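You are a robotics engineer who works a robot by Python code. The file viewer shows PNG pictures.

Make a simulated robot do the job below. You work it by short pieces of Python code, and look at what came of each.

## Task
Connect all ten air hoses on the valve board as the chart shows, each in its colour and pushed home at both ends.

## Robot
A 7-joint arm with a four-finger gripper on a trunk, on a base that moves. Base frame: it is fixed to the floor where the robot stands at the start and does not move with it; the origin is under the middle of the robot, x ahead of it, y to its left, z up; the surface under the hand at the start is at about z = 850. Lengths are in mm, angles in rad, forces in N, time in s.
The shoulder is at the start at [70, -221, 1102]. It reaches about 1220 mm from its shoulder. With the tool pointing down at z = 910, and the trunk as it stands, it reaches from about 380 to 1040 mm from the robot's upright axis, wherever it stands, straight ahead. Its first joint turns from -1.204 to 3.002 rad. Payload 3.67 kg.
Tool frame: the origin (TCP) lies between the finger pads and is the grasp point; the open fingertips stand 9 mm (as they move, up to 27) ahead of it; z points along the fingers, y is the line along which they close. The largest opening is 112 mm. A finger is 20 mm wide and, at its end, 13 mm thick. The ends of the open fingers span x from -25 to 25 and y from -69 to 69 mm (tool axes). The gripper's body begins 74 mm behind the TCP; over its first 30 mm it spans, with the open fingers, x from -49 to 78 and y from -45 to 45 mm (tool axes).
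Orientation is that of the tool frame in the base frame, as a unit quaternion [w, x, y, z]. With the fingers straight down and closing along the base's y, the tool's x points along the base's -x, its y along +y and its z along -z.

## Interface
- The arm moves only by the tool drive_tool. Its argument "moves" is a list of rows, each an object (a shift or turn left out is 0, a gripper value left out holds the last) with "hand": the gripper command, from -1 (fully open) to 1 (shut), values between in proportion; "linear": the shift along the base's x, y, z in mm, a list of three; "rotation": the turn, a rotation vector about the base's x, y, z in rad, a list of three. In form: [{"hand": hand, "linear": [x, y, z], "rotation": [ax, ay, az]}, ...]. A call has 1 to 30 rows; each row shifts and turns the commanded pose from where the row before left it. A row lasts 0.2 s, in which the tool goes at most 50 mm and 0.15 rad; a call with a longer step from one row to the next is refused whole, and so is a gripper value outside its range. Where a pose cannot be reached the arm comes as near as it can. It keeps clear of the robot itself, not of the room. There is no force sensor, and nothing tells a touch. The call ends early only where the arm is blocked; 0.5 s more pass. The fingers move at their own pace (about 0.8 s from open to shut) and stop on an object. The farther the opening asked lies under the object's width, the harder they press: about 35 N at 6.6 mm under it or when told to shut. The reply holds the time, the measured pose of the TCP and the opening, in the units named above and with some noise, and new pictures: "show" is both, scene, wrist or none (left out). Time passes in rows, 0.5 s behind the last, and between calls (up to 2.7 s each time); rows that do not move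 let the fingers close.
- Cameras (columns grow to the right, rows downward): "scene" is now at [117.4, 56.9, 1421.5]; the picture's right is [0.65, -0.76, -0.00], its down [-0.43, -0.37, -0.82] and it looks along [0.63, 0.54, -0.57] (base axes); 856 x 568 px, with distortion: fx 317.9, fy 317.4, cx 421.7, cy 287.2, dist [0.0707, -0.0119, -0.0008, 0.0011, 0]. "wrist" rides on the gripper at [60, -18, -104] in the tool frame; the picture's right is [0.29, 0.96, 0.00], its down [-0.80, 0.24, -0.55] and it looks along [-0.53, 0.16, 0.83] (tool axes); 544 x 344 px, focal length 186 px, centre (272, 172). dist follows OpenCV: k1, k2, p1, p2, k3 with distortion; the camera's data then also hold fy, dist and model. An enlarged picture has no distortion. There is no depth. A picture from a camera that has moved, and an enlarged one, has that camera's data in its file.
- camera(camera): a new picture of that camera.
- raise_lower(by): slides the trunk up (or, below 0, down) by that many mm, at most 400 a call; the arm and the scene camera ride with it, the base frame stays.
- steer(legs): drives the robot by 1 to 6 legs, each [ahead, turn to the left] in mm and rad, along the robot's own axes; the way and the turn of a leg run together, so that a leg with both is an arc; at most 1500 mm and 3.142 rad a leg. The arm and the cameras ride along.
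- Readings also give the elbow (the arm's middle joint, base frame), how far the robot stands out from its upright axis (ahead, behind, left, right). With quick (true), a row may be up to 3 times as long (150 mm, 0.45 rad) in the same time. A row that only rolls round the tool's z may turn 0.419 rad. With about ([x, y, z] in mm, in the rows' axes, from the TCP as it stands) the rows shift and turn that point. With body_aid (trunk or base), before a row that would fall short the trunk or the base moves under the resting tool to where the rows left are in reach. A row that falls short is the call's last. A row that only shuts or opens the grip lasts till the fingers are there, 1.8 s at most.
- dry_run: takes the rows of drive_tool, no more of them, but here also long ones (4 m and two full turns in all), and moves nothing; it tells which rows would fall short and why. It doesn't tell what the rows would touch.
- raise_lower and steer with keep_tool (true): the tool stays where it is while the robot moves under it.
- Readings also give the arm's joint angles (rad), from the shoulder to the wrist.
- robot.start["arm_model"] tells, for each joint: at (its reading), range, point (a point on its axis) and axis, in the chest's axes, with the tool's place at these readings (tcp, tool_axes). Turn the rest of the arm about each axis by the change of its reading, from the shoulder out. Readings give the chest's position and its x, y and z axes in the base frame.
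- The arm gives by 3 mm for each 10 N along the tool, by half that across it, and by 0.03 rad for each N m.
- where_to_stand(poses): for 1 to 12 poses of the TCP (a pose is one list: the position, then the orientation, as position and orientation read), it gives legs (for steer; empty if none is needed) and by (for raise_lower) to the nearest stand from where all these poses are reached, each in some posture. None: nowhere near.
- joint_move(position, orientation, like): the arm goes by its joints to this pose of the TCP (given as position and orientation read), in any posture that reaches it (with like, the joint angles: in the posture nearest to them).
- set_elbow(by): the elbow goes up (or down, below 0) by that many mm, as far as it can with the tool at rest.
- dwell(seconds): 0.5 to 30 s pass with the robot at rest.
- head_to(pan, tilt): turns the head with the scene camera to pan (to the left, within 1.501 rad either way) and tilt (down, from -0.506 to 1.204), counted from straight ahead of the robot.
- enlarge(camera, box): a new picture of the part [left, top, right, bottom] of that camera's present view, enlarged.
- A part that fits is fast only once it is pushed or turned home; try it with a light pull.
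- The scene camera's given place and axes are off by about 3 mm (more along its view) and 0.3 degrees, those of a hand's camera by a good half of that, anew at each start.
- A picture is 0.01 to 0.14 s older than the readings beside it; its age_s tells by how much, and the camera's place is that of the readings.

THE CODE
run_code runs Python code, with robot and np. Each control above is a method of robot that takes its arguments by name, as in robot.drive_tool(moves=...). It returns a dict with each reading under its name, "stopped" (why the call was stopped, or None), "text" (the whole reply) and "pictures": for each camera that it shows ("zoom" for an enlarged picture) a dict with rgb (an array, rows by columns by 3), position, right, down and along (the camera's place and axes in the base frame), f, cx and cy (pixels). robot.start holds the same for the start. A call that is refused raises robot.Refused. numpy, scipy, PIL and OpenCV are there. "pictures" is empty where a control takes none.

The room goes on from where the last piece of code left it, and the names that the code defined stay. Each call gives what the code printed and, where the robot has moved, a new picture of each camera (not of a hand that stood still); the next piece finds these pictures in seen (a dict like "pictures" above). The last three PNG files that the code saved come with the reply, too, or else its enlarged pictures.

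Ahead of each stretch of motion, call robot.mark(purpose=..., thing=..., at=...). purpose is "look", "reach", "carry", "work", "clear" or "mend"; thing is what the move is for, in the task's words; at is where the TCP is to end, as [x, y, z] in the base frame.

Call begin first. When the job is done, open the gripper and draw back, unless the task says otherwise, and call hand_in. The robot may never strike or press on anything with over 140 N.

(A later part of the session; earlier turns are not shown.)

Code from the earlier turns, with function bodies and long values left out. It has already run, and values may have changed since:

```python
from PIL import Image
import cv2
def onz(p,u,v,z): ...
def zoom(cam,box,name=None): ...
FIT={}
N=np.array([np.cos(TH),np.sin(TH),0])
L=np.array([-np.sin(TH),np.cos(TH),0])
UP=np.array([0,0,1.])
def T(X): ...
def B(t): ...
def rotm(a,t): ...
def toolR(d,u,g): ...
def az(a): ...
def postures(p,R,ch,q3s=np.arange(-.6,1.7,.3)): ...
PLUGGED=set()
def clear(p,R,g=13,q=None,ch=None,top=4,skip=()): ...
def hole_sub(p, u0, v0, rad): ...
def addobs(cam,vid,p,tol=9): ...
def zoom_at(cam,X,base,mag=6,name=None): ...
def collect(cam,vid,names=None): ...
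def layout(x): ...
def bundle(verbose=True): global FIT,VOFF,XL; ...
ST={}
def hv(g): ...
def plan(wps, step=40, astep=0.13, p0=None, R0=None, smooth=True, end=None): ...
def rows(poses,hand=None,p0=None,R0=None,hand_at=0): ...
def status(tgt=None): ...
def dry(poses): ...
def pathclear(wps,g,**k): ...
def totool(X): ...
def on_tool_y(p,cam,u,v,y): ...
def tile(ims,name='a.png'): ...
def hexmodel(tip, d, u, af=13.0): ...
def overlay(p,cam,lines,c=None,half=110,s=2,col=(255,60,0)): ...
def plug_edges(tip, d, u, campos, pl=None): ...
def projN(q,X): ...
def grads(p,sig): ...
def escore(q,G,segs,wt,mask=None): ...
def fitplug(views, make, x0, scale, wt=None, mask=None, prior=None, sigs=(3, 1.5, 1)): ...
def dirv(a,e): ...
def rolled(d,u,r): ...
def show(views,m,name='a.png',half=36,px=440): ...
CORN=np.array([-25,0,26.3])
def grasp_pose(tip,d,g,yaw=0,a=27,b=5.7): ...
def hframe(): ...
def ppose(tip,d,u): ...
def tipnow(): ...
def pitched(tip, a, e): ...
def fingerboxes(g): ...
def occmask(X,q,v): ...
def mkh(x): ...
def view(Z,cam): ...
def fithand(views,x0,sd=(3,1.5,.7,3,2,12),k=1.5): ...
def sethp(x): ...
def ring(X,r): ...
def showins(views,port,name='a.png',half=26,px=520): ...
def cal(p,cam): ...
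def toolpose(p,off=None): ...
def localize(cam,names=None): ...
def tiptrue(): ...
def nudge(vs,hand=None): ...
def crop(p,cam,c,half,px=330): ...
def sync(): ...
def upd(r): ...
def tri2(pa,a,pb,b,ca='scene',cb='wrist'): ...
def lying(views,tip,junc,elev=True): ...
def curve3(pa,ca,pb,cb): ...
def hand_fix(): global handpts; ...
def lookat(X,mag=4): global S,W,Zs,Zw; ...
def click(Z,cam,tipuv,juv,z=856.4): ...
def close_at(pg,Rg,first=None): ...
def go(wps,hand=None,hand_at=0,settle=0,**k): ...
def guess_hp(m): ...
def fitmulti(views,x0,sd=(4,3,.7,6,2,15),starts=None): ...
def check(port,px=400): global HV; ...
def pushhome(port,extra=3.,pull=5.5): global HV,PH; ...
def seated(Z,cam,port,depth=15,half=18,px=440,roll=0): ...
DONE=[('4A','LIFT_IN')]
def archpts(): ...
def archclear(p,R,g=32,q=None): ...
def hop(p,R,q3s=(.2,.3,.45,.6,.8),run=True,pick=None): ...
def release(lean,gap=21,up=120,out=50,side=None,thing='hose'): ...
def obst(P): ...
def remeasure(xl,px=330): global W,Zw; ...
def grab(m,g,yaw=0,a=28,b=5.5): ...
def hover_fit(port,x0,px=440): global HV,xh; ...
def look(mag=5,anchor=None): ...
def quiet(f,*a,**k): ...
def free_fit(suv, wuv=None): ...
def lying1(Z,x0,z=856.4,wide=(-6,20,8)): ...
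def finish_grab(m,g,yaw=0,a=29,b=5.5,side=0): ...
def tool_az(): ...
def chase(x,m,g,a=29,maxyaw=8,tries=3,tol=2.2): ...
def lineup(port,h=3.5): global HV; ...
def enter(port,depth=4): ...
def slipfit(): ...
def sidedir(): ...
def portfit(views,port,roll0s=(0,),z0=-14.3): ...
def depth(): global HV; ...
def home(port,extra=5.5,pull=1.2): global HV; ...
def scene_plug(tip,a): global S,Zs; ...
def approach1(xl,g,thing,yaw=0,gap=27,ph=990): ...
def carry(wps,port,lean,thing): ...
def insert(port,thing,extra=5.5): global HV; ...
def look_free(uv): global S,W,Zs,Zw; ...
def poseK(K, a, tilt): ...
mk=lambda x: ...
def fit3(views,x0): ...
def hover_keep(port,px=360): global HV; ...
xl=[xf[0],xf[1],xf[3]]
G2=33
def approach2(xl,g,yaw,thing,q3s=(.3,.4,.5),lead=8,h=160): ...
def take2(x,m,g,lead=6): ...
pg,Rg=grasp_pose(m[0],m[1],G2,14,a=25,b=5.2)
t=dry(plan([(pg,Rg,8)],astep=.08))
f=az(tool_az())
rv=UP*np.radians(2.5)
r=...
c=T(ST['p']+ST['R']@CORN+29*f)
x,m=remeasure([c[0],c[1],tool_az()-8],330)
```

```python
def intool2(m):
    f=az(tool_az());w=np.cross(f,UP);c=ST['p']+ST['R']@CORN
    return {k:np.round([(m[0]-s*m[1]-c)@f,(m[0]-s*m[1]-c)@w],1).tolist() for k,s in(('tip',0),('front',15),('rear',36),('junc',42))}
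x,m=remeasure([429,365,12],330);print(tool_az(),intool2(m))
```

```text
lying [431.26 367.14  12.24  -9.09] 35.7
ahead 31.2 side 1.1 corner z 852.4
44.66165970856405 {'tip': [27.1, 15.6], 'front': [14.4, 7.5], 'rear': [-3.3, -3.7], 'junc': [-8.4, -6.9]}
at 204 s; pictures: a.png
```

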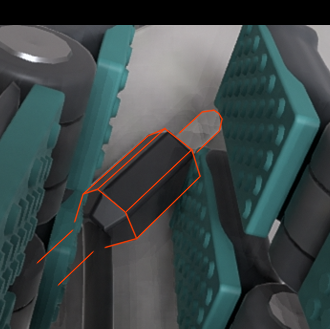

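```python
f=az(tool_az());w=np.cross(f,UP)
r=robot.drive_tool(moves=[{'linear':(4*f-1.2*UP-1*w).tolist(),'rotation':(UP*np.radians(1)).tolist()},{'linear':(4*f-1*w).tolist()},{'linear':[0,0,0]}]);upd(r);status()
x,m=remeasure([x[0],x[1]+2,x[2]+8],330);print(tool_az(),intool2(m))
```

```text
t=204.7 T=[398.5 361.  886.5] gap=19.8 q=[ 1.93 -0.33  0.4   1.52  2.86 -0.53 -0.17] elb=[ 117.   33. 1418.] stopped=None
lying [427.12 382.24  30.82   0.39] 36.9
ahead 27.4 side -1.2 corner z 851.2
45.586434124224 {'tip': [26.8, 5.6], 'front': [12.3, 1.8], 'rear': [-8.0, -3.5], 'junc': [-13.8, -5.1]}
at 205 s; pictures: scene, wrist, a.png
```

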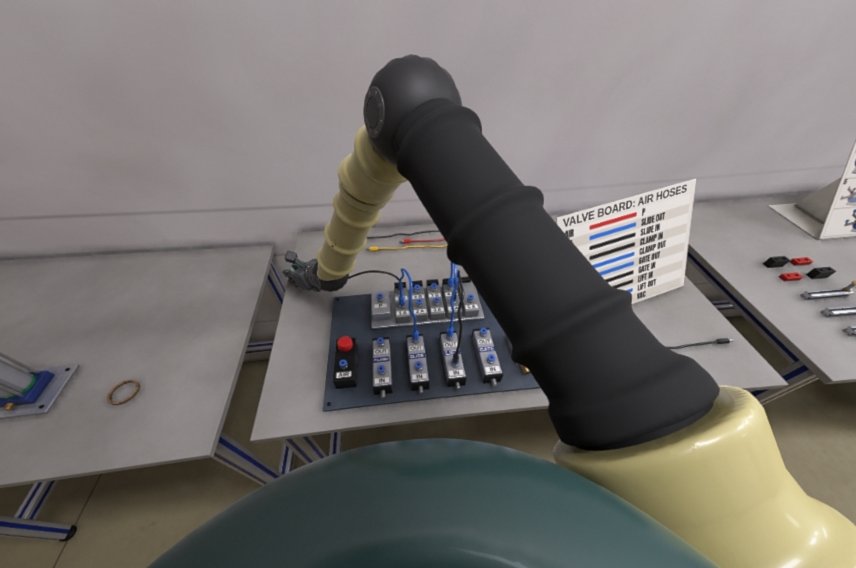

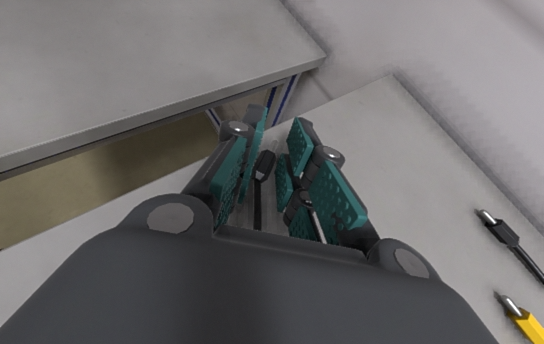

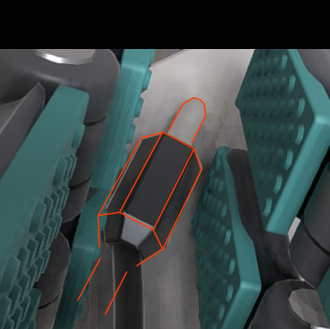

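```python
r=robot.drive_tool(moves=[{'hand':1}]);upd(r);status()
x0=[27.5,4.2,0,33,0,0];sethp(x0)
port='SLIDE_IN';lean=120;d=az(tool_az())
wps=[(ST['p']+35*UP-12*d-12*L,rotm(UP,.1)@ST['R'],25),pitched(B([365,320,965]),70,25),pitched(B([230,235,995]),92,65),pitched(B([85,100,980]),112,90),ppose(FIT[port]+14*UP,-UP,az(lean))+(20,)]
print(clear(*ppose(FIT[port]-15*UP,-UP,az(lean)),15))
if 14<ST['gap']<17.5 and carry(wps,port,lean,'black hose to SLIDE IN'): hover_fit(port,x0,px=400);zoom('scene',[330,240,520,400],'b.png')
```

```text
t=205.5 T=[398.8 360.8 886.5] gap=15.1 q=[ 1.93 -0.33  0.4   1.52  2.86 -0.53 -0.17] elb=[ 117.   33. 1418.] stopped=None
[(5.0, 'A', 'SLIDE_IN'), (5.0, 'Bf', 'cyl'), (13.5, 'Bf', 'SLIDE_IN'), (20.3, 'knuck', 'CLAMP_IN')]
path (13.6, 'A', 'table') 22 arch [105, 95, 128, 160, 161, 162, 141, 111, 74, 58, 52]
every row is in reach
t=210.6 T=[ 36.4  63.7 960.1] gap=15.1 q=[ 2.25 -0.18  0.74  2.31  1.64  1.03  0.02] elb=[  57.  -31. 1577.] stopped=None err=[-0.12  1.57 -1.04] rot=[0.16 0.13 0.13]
  fit [29.64  2.64 -0.17 33.74  1.33  0.54] 55.4
  fit [29.52  2.98 -0.18 33.21  1.34  1.08] 55.2
  fit [29.6   2.94 -0.18 33.41  1.32  1.34] 55.1
  fit [28.64  3.29 -0.07 36.84  0.43  1.81] 46.1
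tip rel [ 1.01  1.65 10.69] [ 0.01  0.02 -1.  ]
at 211 s; pictures: scene, wrist, a.png, b.png
```

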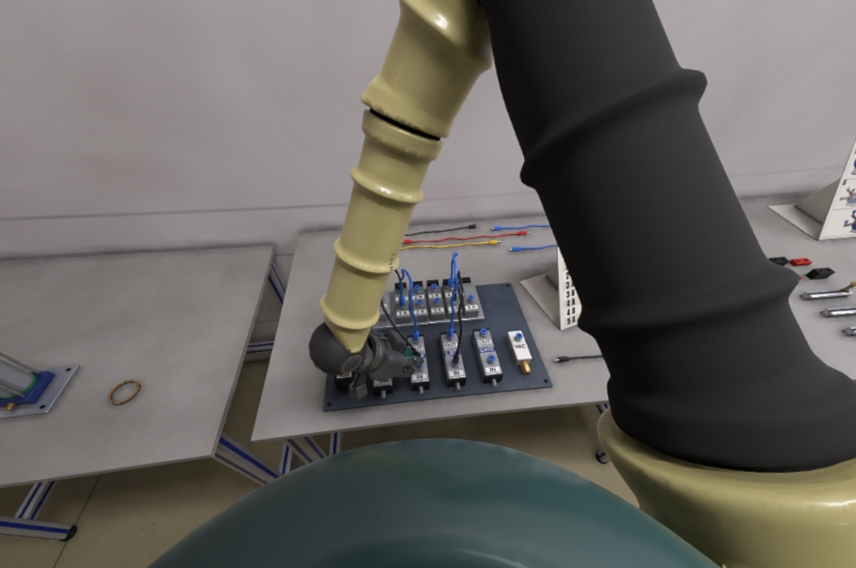

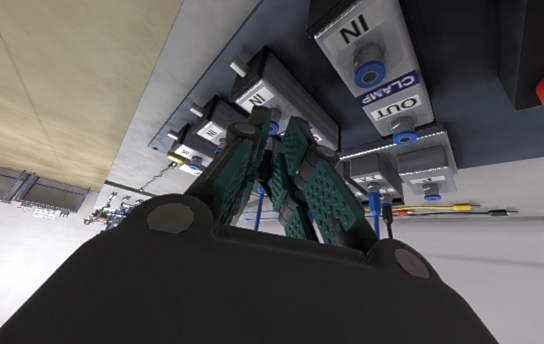

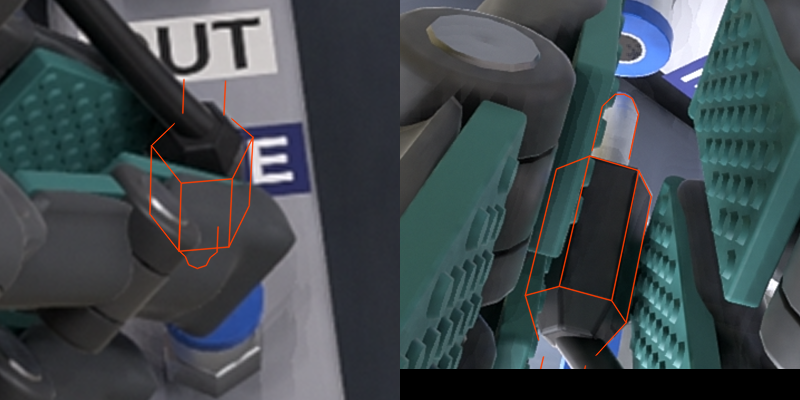

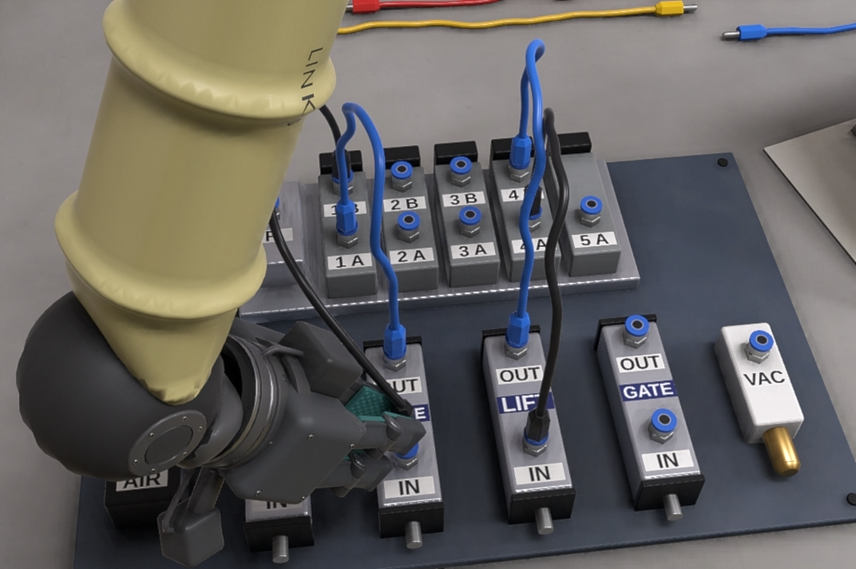

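```python
ok=insert(port,'black hose into SLIDE IN');print(ok)
zoom('scene',[330,260,480,390],'b.png')
```

```text
clear [(7.1, 'A', 'SLIDE_IN'), (7.4, 'Bf', 'cyl'), (14.7, 'Bf', 'SLIDE_IN')]
lined up [ 0.88 -0.69  3.37]
entered: tip rel [ 0.86 -0.8  -3.94] slip [ 0.18  0.08  0.05 -0.34 -0.34  1.36]
pushed: tip rel [  0.73  -1.12 -15.71] over 4.8
light pull: tip rel [  0.37  -1.01 -15.93] rose -0.23
True
at 214 s; pictures: scene, wrist, a.png, b.png
```

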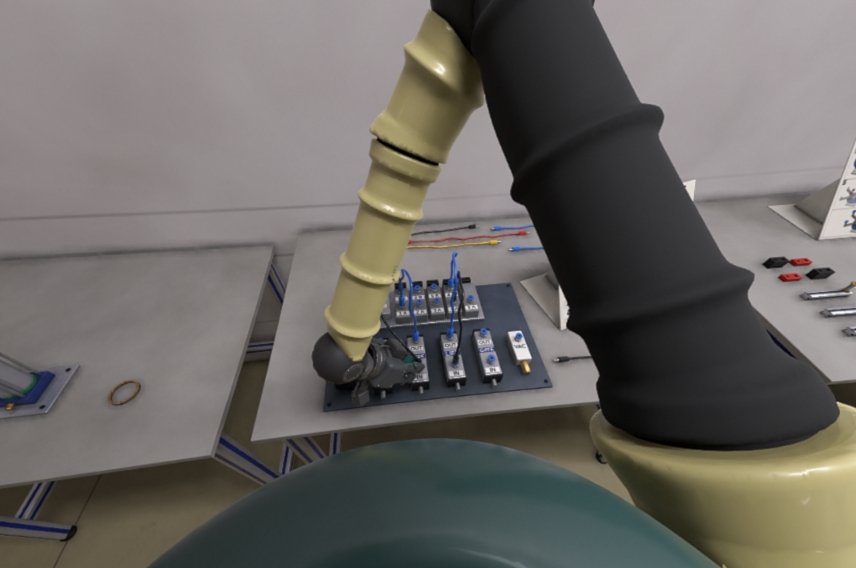

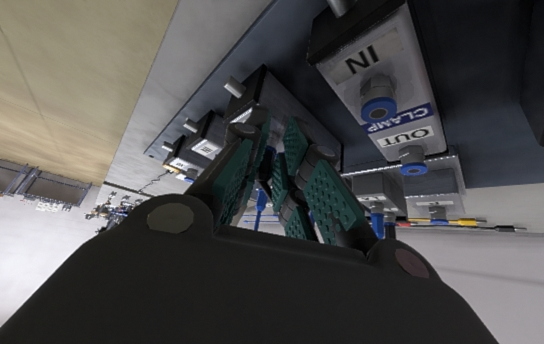

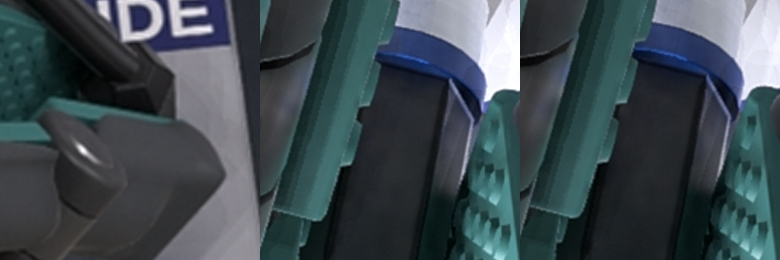

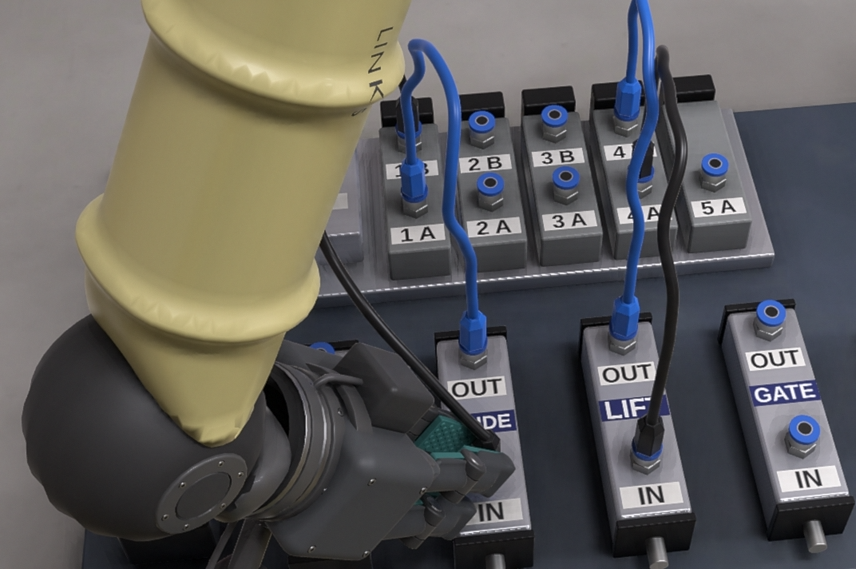

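```python
PLUGGED.add(port);DONE.append(('1B',port))
u=az(lean);robot.mark(purpose='clear',thing='black hose at SLIDE IN',at=B([300,230,1160]).tolist())
r=robot.drive_tool(moves=[{'hand':hv(22)},{'linear':(12*UP+11*u).tolist()},{'linear':(18*UP+20*u).tolist(),'hand':hv(28)}]);upd(r);status()
W=robot.camera(camera='wrist')['pictures']['wrist'];Z=zoom_at('wrist',FIT[port]+10*UP,W,4)
Zs=zoom('scene',[330,260,480,390]);tile([Z['rgb'],cv2.resize(Zs['rgb'],None,fx=344/Zs['rgb'].shape[0],fy=344/Zs['rgb'].shape[0],interpolation=cv2.INTER_AREA)])
```

```text
t=215.6 T=[ 20.5  89.7 963.6] gap=27.8 q=[ 2.2  -0.18  0.82  2.28  1.68  1.13  0.02] elb=[  72.  -33. 1557.] stopped=None
at 216 s; pictures: scene, wrist, a.png
```

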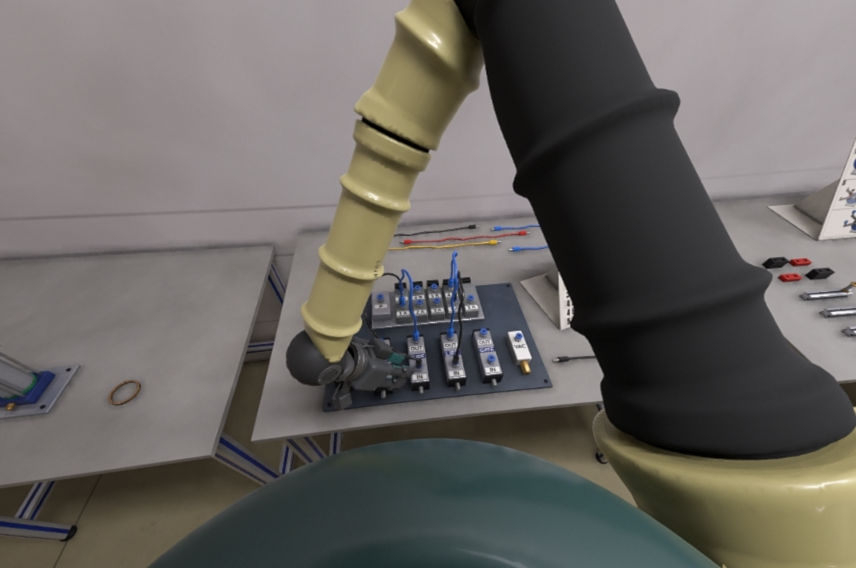

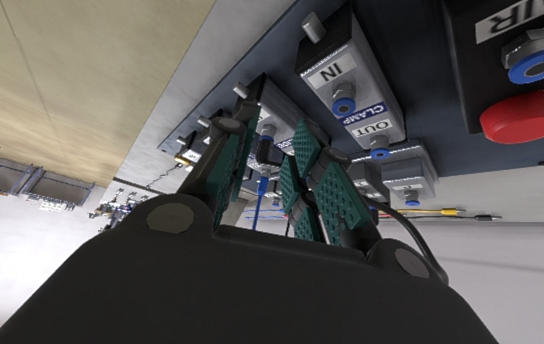

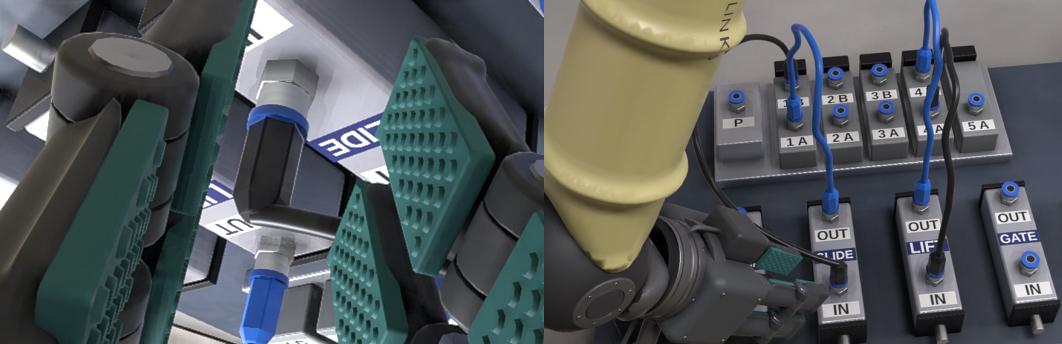

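```python
wps=[(B([15,150,1020]),toolR(-UP,az(115),30)),(B([130,230,1130]),toolR(-UP,az(85),24)),(B([260,190,1150]),toolR(-UP,az(45),12))]
t=dry(plan(wps));print(t)
if 'every row' in t:
    go(wps)
    robot.mark(purpose='reach',thing='far black hose',at=B([605,-200,885]).tolist())
    r=robot.steer(legs=[[80,0]]);upd(r);status();print(r['robot x, y, heading'],T(r['chest position']),r['stands out'])
    S=robot.camera(camera='scene')['pictures']['scene'];zoom_at('scene',B([190,20,930]),S,4,'a.png')
```

```text
every row is in reach
t=218.8 T=[ 263.8  187.5 1151.2] gap=27.8 q=[2.21 0.07 0.92 1.6  2.36 1.27 0.3 ] elb=[  73. -157. 1574.] stopped=None err=[ 3.84 -2.55  1.15] rot=[ 0.22 -0.07 -0.17]
t=220.4 T=[ 340.7  186.3 1151.3] gap=27.8 q=[2.21 0.07 0.92 1.61 2.36 1.27 0.3 ] elb=[ 154. -163. 1576.] stopped=None
[-33.8, 659.4, 0.412] [-342.8    76.75 1279.3 ] [775.0, 280.0, 300.0, 312.0]
at 220 s; pictures: scene, wrist, a.png
```

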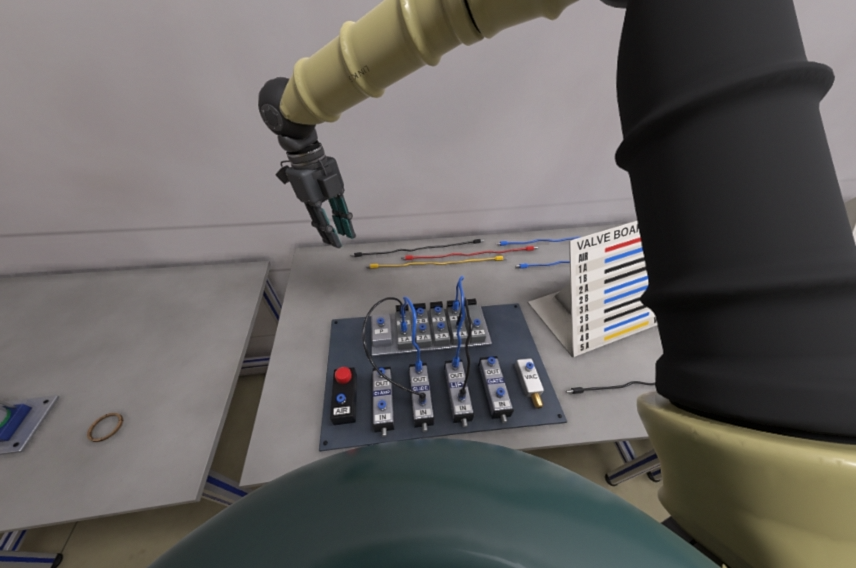

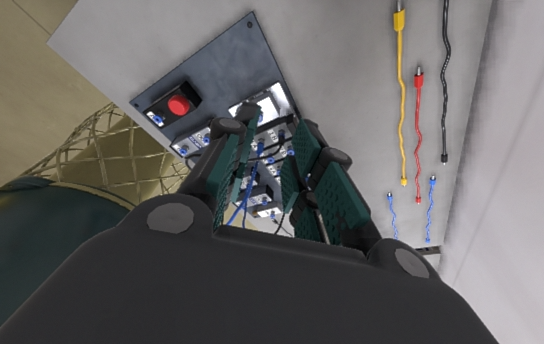

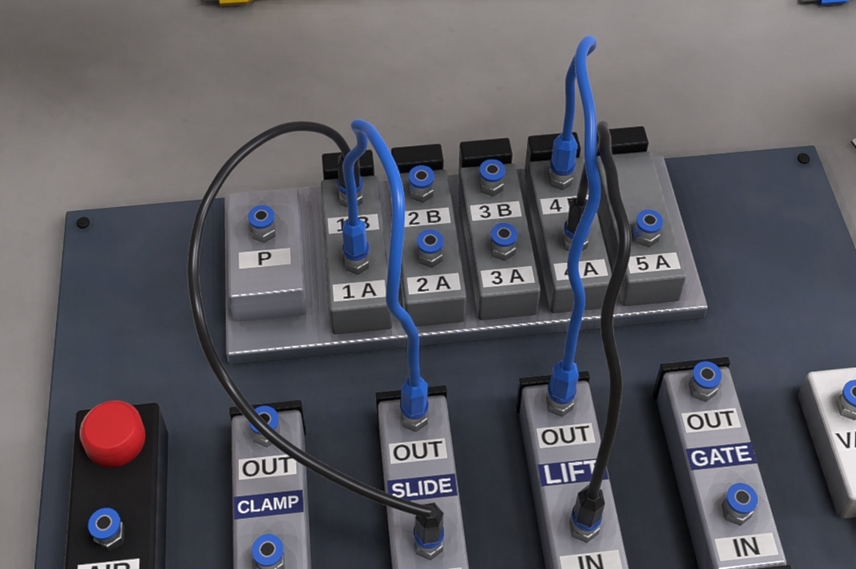

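```python
CH=ST['ch']
xl=scene_plug((606,-245),-88)
pg,Rg=grasp_pose(B([xl[0],xl[1],856.5]),az(xl[2]),19,0,a=29.5,b=5.3)
for qq,m_,e in postures(pg,Rg,ST['ch'],[-.2,0,.15,.3,.45]):
    if m_>0 and qq[5]>0:print(qq,e.round(),archclear(pg,Rg,30,qq))
print(T(onz(cal(S,'scene'),420,237,850)))
if approach1(xl,19,'black hose',gap=28): print('arch now',archclear(ST['p'],ST['R'],30,ST['q']));x,m=remeasure(xl,260)
```

```text
scene plug (array([ 604.46, -243.74,  -81.57]), np.float64(77.63308961410894))
[ 1.67 -0.3  -0.2   0.98  2.04  1.23  2.38] [ 225.   -3. 1294.] 93
[ 1.68 -0.2   0.    0.98  1.84  1.33  2.42] [ 235.  -47. 1300.] 88
[ 1.68 -0.13  0.15  0.98  1.68  1.41  2.44] [ 241.  -80. 1298.] 84
[ 1.66 -0.05  0.3   0.98  1.54  1.49  2.44] [ 244. -114. 1291.] 80
[1.63 0.02 0.45 0.98 1.39 1.58 2.43] [ 245. -146. 1278.] 76
[650.37 -28.58 850.  ]
[(1.0, 'A', 'table'), (13.1, 'knuck', 'table'), (18.0, 'body', 'table'), (29.3, 'Bf', 'table')]
hop to [2.   0.03 0.3  1.21 1.88 1.23 2.26] clear (130.1, 'A', 'table') arch [152, 149, 147, 157, 177, 194, 206, 220, 229, 223, 218] [[340.0, 186.0, 1151.0], [408.0, 122.0, 1106.0], [468.0, 48.0, 1068.0], [519.0, -33.0, 1040.0], [562.0, -117.0, 1024.0], [598.0, -199.0, 1021.0]]
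t=224.6 T=[ 597.7 -198.6 1020.5] gap=27.8 q=[2.   0.03 0.3  1.22 1.87 1.23 2.26] elb=[ 211. -157. 1462.] stopped=None err=[-0.2   0.81 -0.22] rot=[ 0.16 -0.17  0.1 ]
every row is in reach
t=226.4 T=[ 600.  -198.2  900.1] gap=27.8 q=[ 1.71 -0.14  0.12  1.    1.73  1.4   2.42] elb=[ 239.  -74. 1312.] stopped=None err=[2.13 0.77 1.68] rot=[ 0.31  0.12 -0.26]
arch now 97
lying [ 605.2  -244.35  -87.04    5.76] 50.7
ahead 29.9 side -1.1 corner z 867.8
at 226 s; pictures: scene, wrist, b.png, a.png
```

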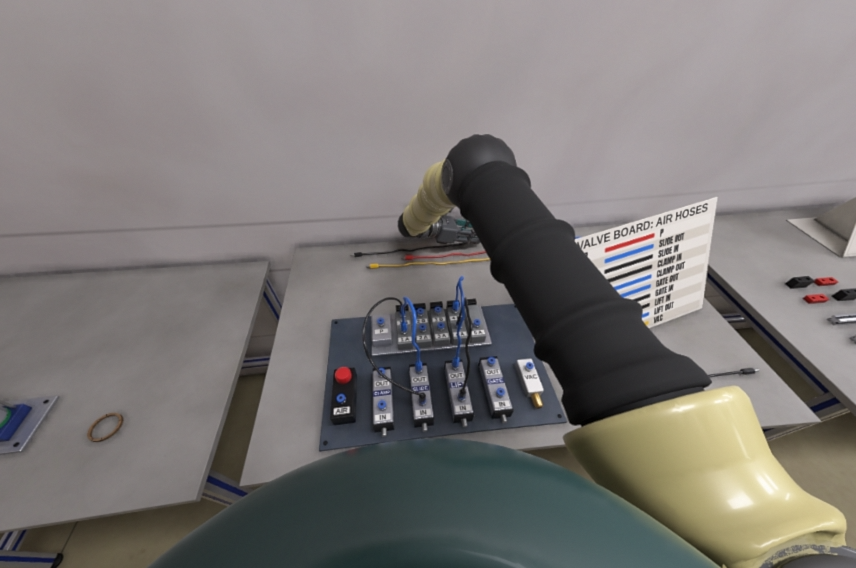

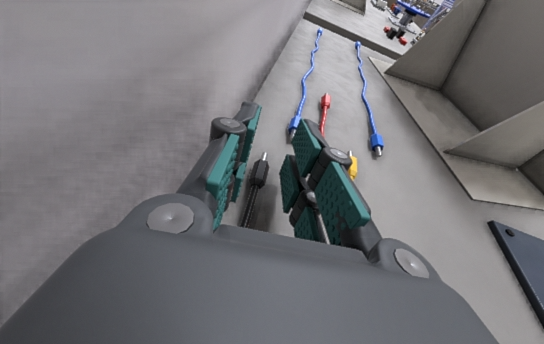

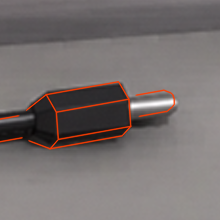

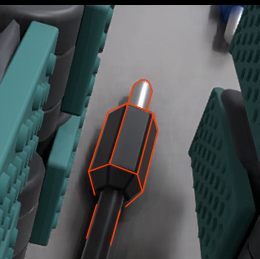

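```python
def grab(m,g,yaw=0,a=28,b=5.5):
    pg,Rg=grasp_pose(m[0],m[1],g,yaw,a=a,b=b)
    go([(pg,Rg,8)],settle=1);c=ST['p']+ST['R']@CORN;e=pg-ST['p'];print('corner z %.1f'%c[2])
    mv=[{'linear':(e*.6).tolist(),'hand':hv(22)}] if (np.linalg.norm(e)>1.5 or e[2]<-.9) else []
    r=robot.drive_tool(moves=mv+[{'hand':1}]);upd(r);status((pg,Rg));print('corner z %.1f'%(ST['p']+ST['R']@CORN)[2])
    x0=guess_hp(m);x0[1]-=1;sethp(x0);return x0
x0=grab(m,19,3,a=29);print(np.array(x0))
port='2A';lean=-35
print(clear(*ppose(FIT[port]-15*UP,-UP,az(lean)),15))
wps=[(ST['p']+35*UP-4*N,ST['R'],25),pitched(B([570,-150,990]),-82,25),pitched(B([480,110,1125]),-70,50),pitched(B([385,360,1150]),-55,70),pitched(B([365,190,1090]),-42,85),pitched(B([345,40,1000]),lean,90)]
if 14<ST['gap']<16.5 and carry(wps,port,lean,'black hose to 2A'):
    HV=look(5,'2B');xh=fitmulti(HV,x0,sd=(4,3,1,6,3,15));sethp(xh);show(HV,mkh(xh),px=300,half=30);zoom_at('scene',B([380,120,930]),S,3.3,'b.png')
```

```text
t=227.5 T=[ 599.2 -199.   882.1] gap=27.8 q=[ 1.65 -0.14  0.12  0.93  1.74  1.43  2.41] elb=[ 239.  -71. 1288.] stopped=None err=[-2.79 -0.24 -0.98] rot=[-0.52  0.06 -0.07]
corner z 850.1
t=228.1 T=[ 600.9 -198.9  882.4] gap=15.5 q=[ 1.65 -0.14  0.12  0.92  1.74  1.43  2.4 ] elb=[ 239.  -77. 1286.] stopped=None err=[-1.05 -0.19 -0.74] rot=[-0.48  0.05 -0.09]
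corner z 850.3
[28.62  5.1   0.   18.53  0.    0.  ]
[(-0.8, 'Bf', '2B'), (8.8, 'Bf', '3A'), (9.3, 'A', '2A'), (14.3, 'A', '3A')]
path (12.5, 'A', 'table') 28 arch [252, 247, 238, 236, 240, 232, 242, 260, 287, 317, 252, 191, 129, 78]
every row is in reach
t=235.0 T=[ 367.2   21.1 1047.5] gap=15.5 q=[1.96 0.51 0.98 1.71 2.24 1.16 1.49] elb=[ 161. -377. 1438.] stopped=None err=[ 0.16 -3.41  1.88] rot=[ 0.18  0.01 -0.08]
  fit [29.59  4.86 -0.21 21.46  1.41  2.45] 92.8
  fit [29.72  5.09 -0.38 20.7   1.88  3.03] 92.4
  fit [29.67  4.92 -0.12 20.83  1.03 -3.79] 91.8
  fit [29.42  4.74 -0.44 21.05  1.99  0.43] 89.8
at 235 s; pictures: scene, wrist, a.png, b.png
```

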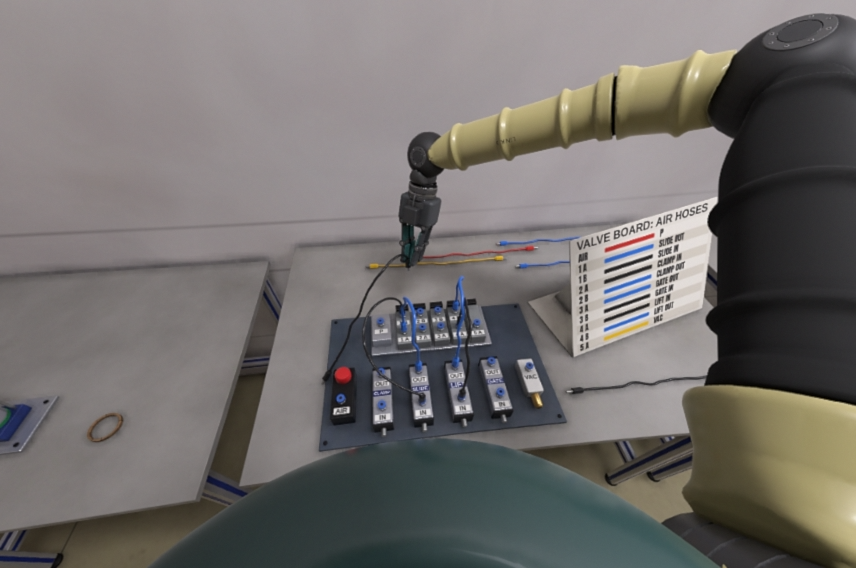

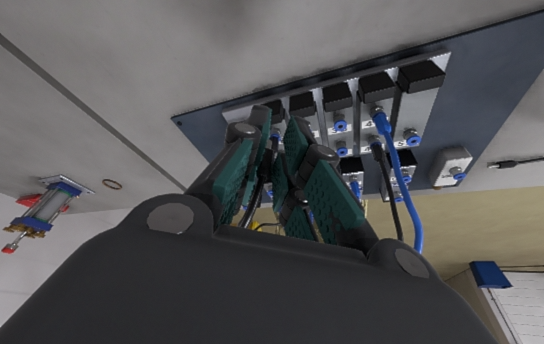

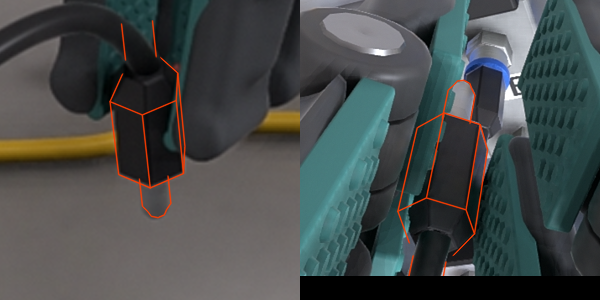

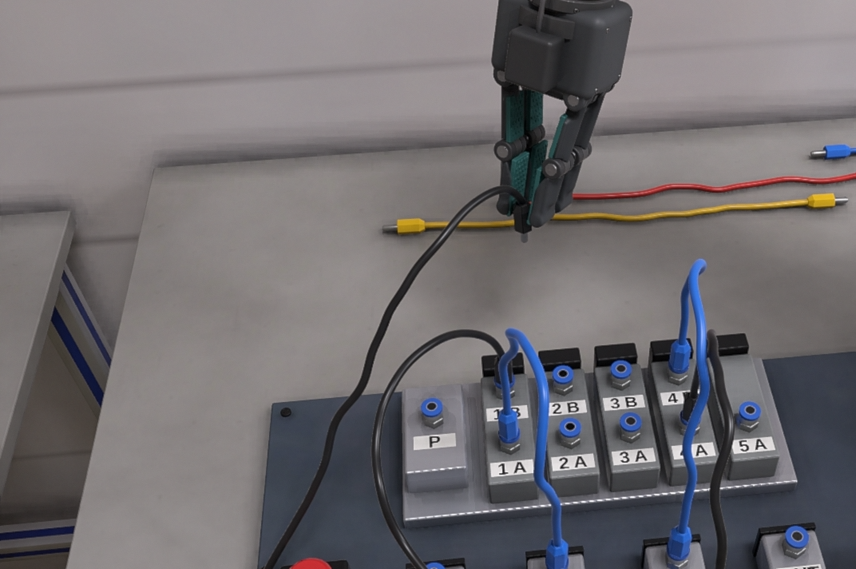

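```python
Z=zoom('scene',[280,300,422,395],'a.png');print(T(onz(cal(S,'scene'),324,381,852)))
```

```text
[146.61 257.77 852.  ]
at 235 s; pictures: a.png
```

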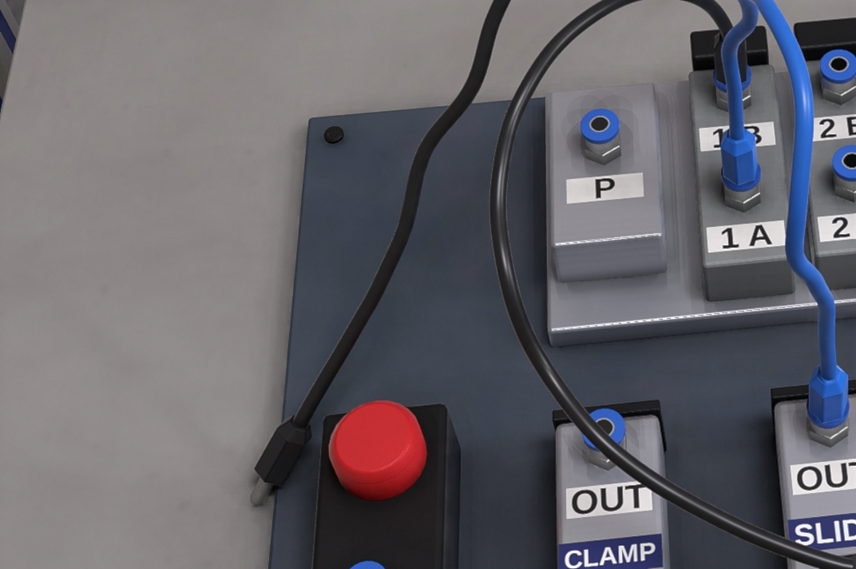

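```python
wps=[pitched(B([372,45,1035]),-65,90),pitched(B([375,45,1030]),-100,90),pitched(B([355,40,985]),-95,90)]
t=dry(plan(wps));print(t,[archclear(p,R,15) for p,R in plan(wps)])
if 'every row' in t: go(wps,settle=2)
Image.new('RGB',(4,4)).save('a.png')
```

```text
every row is in reach [79, 85, 92, 100, 103, 102, 101, 101, 99, 89, 58]
t=238.1 T=[ 351.4   14.8 1029. ] gap=15.5 q=[2.17 0.52 0.69 1.95 2.17 0.57 2.55] elb=[ 120. -386. 1517.] stopped=None err=[-0.29  2.67 -0.91] rot=[ 0.07 -0.05  0.15]
at 239 s; pictures: scene, wrist
```

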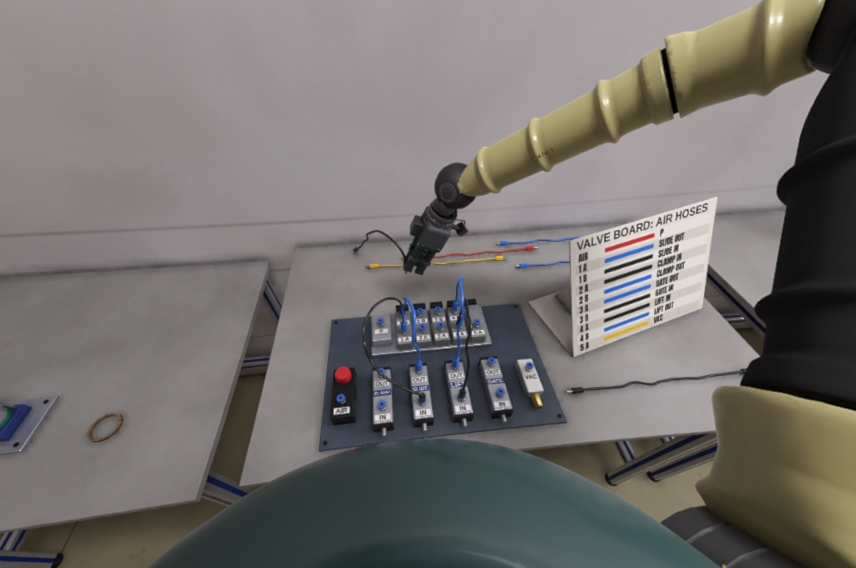

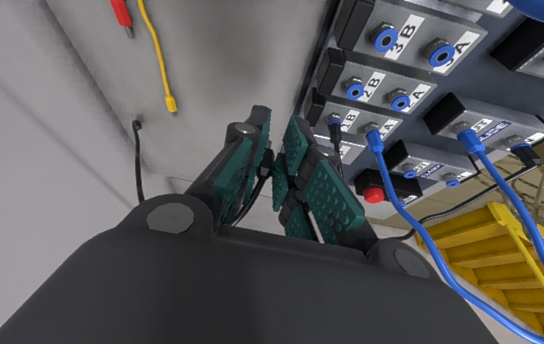

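```python
wps=[pitched(B([330,35,962]),-70,90),pitched(B([305,25,955]),-58,90)]
t=dry(plan(wps,step=20,astep=.09));print(t,[archclear(p,R,15) for p,R in plan(wps)],pathclear(wps,15))
if 'every row' in t: go(wps,settle=2,step=20,astep=.09)
S=robot.camera(camera='scene')['pictures']['scene'];zoom_at('scene',B([380,160,900]),S,3.6,'a.png')
```

```text
every row is in reach [55, 50, 45, 40, 37] (47.3, 'A', '1B')
t=244.0 T=[319.6  -0.1 999.8] gap=15.5 q=[2.   0.61 0.86 1.9  2.19 0.86 1.88] elb=[ 135. -424. 1441.] stopped=None err=[ 0.46 -0.88 -0.14] rot=[-0.15 -0.13 -0.25]
at 245 s; pictures: scene, wrist, a.png
```

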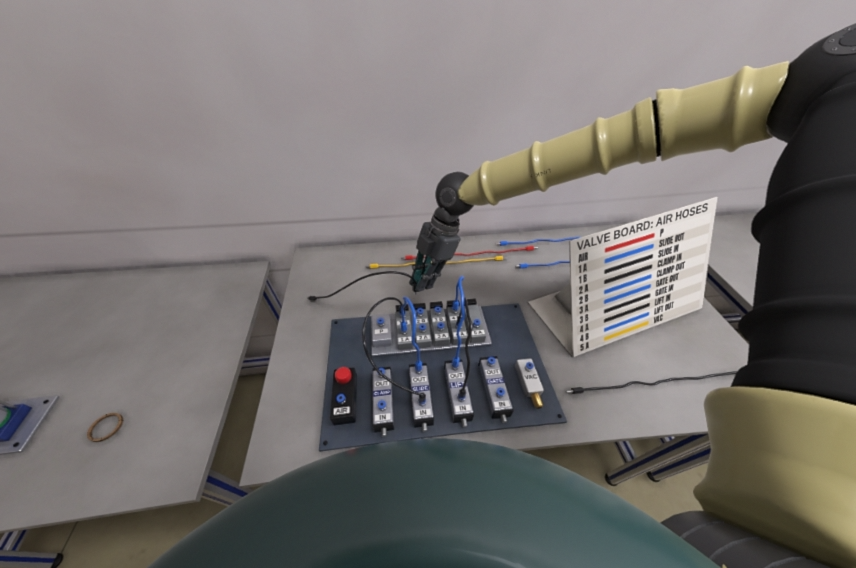

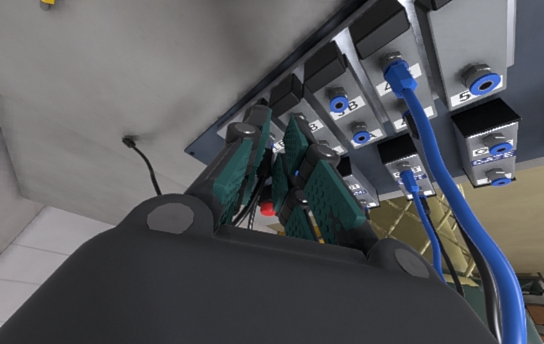

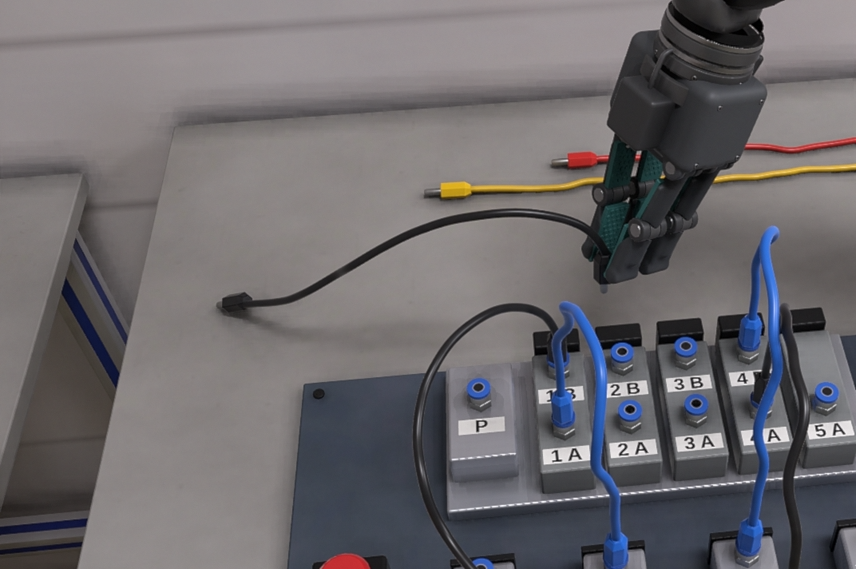

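```python
lean=-43;print(clear(*ppose(FIT[port]-15*UP,-UP,az(lean)),15.5))
wps=[pitched(B([262,14,950]),-48,90)+(22,),ppose(FIT[port]+13*UP,-UP,az(lean))+(18,)]
if carry(wps,port,lean,'black hose to 2A'): hover_keep(port);zoom_at('scene',B([280,130,930]),S,3.6,'b.png')
```

```text
[(4.0, 'Bf', '3A'), (4.5, 'Bf', '2B'), (9.4, 'A', '2A'), (14.6, 'A', '3A')]
path (25.0, 'Bf', '3A') 4 arch [22, 8]
every row is in reach
t=247.1 T=[251.   -6.2 976.3] gap=15.5 q=[1.98 0.63 0.85 2.02 2.13 0.89 1.72] elb=[ 127. -438. 1434.] stopped=None err=[ 1.52 -0.16 -0.8 ] rot=[-0.03 -0.03  0.08]
[29.59  4.86 -0.21 21.46  1.41  2.45] [29.74  4.78 -0.57 20.6   2.15  1.48] 86.2
tip rel [ 2.08 -0.61 12.1 ] [-0.02 -0.   -1.  ]
at 247 s; pictures: scene, wrist, a.png, b.png
```

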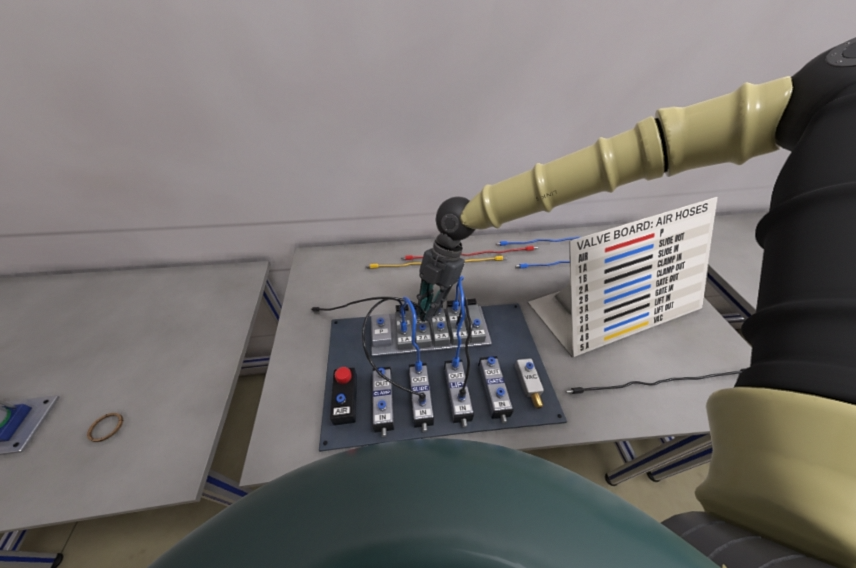

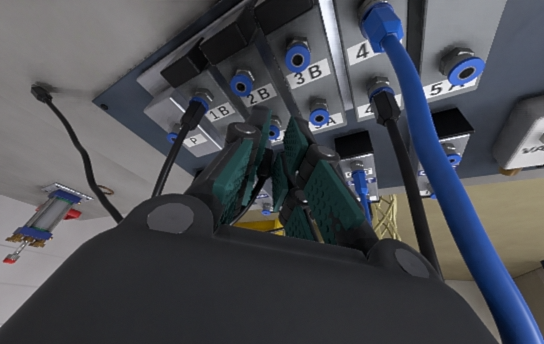

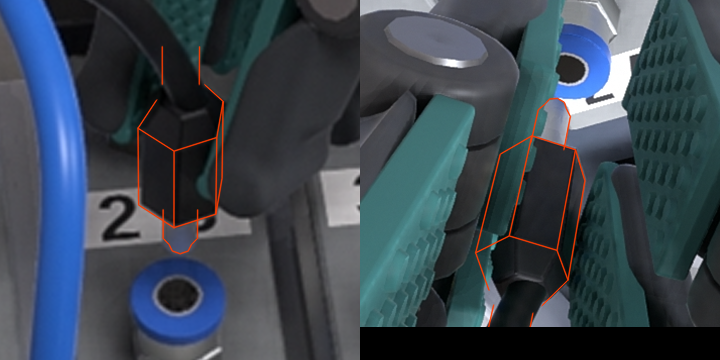

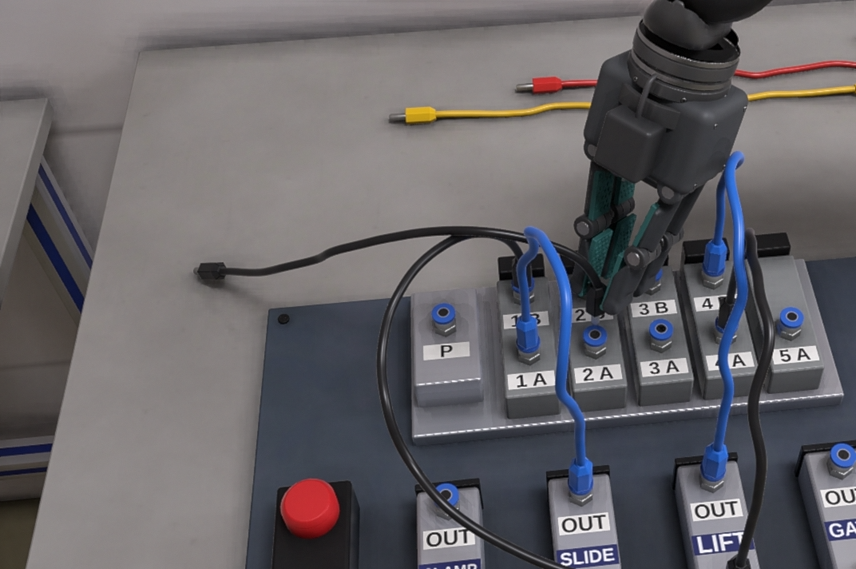

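```python
ok=insert(port,'black hose into 2A');print(ok)
```

```text
clear [(4.1, 'Bf', '3A'), (4.5, 'Bf', '2B'), (9.7, 'A', '2A')]
lined up [ 0.51 -0.2   4.15]
entered: tip rel [-0.13 -0.19 -3.88] slip [ 0.03  0.12  0.12 -0.86 -0.55  0.5 ]
pushed: tip rel [ -0.37   0.11 -15.01] over 5.5
light pull: tip rel [ -0.26   0.06 -14.86] rose 0.14
True
at 252 s; pictures: scene, wrist, a.png
```

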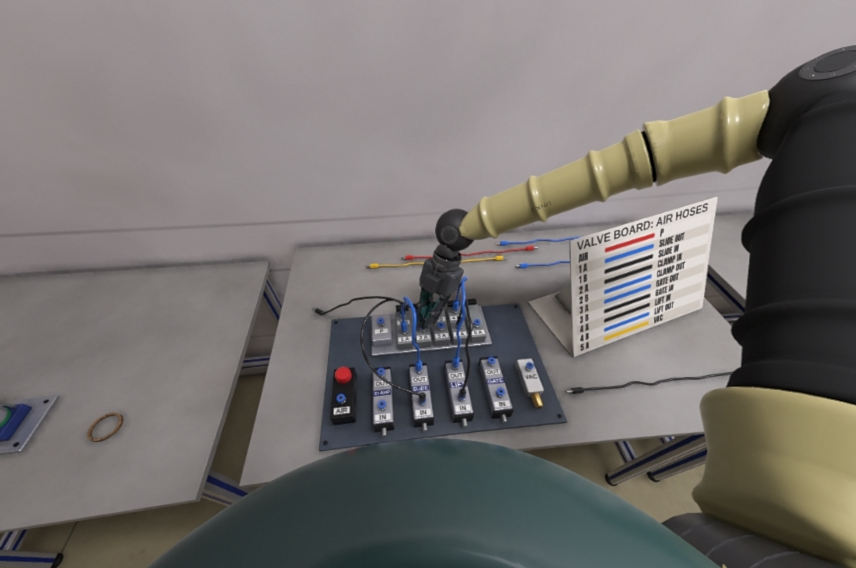

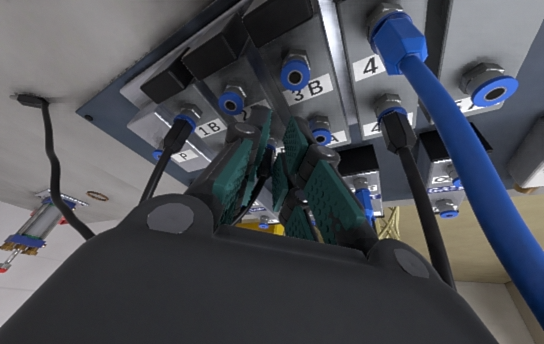

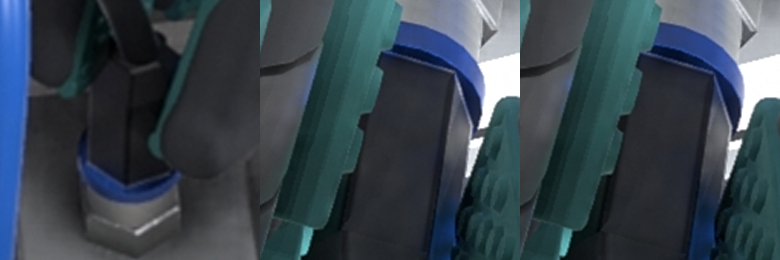

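```python
PLUGGED.add(port)
def release2(lean,out_az,gap=20,end=None,thing='hose'):
    u=az(lean);v=az(out_az);robot.mark(purpose='clear',thing=thing,at=B(end).tolist())
    mv=[{'hand':hv(gap)},{'linear':(14*UP+7*u).tolist()},{'linear':(22*UP+20*v).tolist(),'hand':hv(28)},{'linear':(28*UP+30*v).tolist()}]
    p=ST['p']+64*UP+7*u+50*v;e=B(end)-p;n=int(np.ceil(np.linalg.norm(e)/46));mv+=[{'linear':(e/n).tolist()}]*n
    r=robot.drive_tool(moves=mv);upd(r);status()
release2(lean,-15,end=[385,60,1110],thing='black hose at 2A')
look_free((319,312))
```

```text
t=254.1 T=[ 387.5   57.5 1111.7] gap=27.7 q=[2.01 0.48 1.02 1.65 2.35 1.17 1.59] elb=[ 159. -359. 1466.] stopped=None
[351.66 288.25 857.  ]
at 254 s; pictures: scene, wrist, a.png
```

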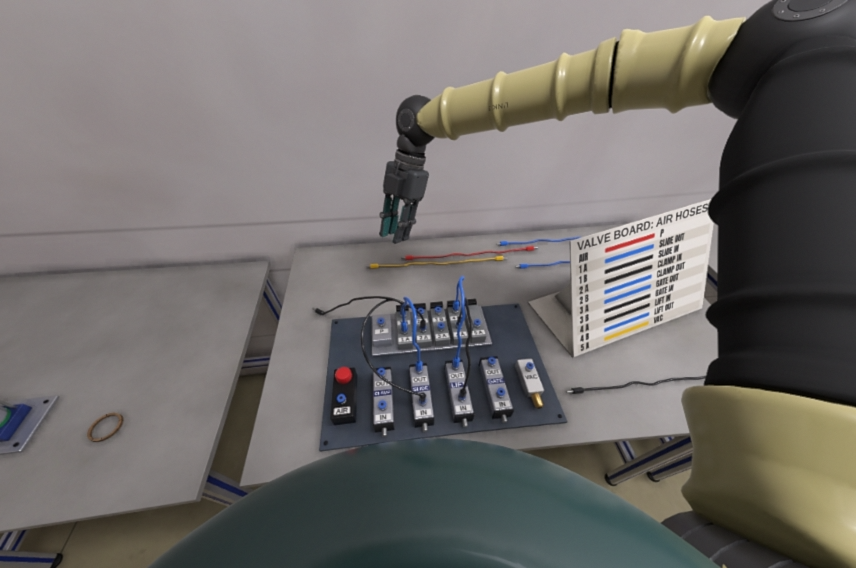

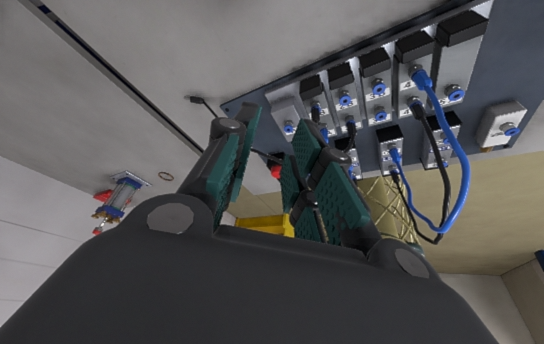

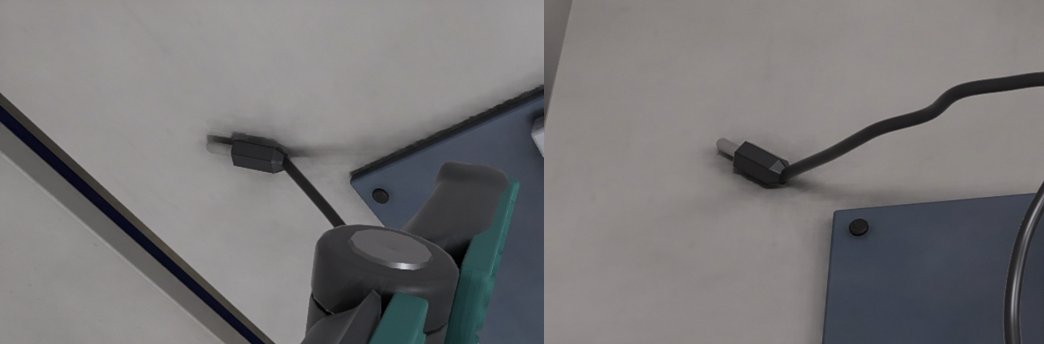

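```python
import inspect
xf=free_fit([(717,142),(784,175)],[(207,143),(285,158)])
print(xf)
```

```text
[372.2  311.43 853.98] 0.7 [348.5  277.94 854.22] 0.6
plug [373.05 310.77 852.29  53.7   -0.66   5.17] 115.6
[373.05 310.77 852.29  53.7   -0.66   5.17]
at 254 s; pictures: b.png
```

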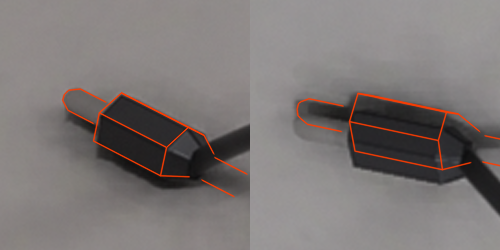

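```python
S=robot.camera(camera='scene')['pictures']['scene'];W=robot.camera(camera='wrist')['pictures']['wrist']
from PIL import Image
Image.fromarray(S['rgb']).save('a.png');Image.fromarray(W['rgb']).resize((1088,688)).save('b.png')
```

```text
at 254 s; pictures: a.png, b.png
```

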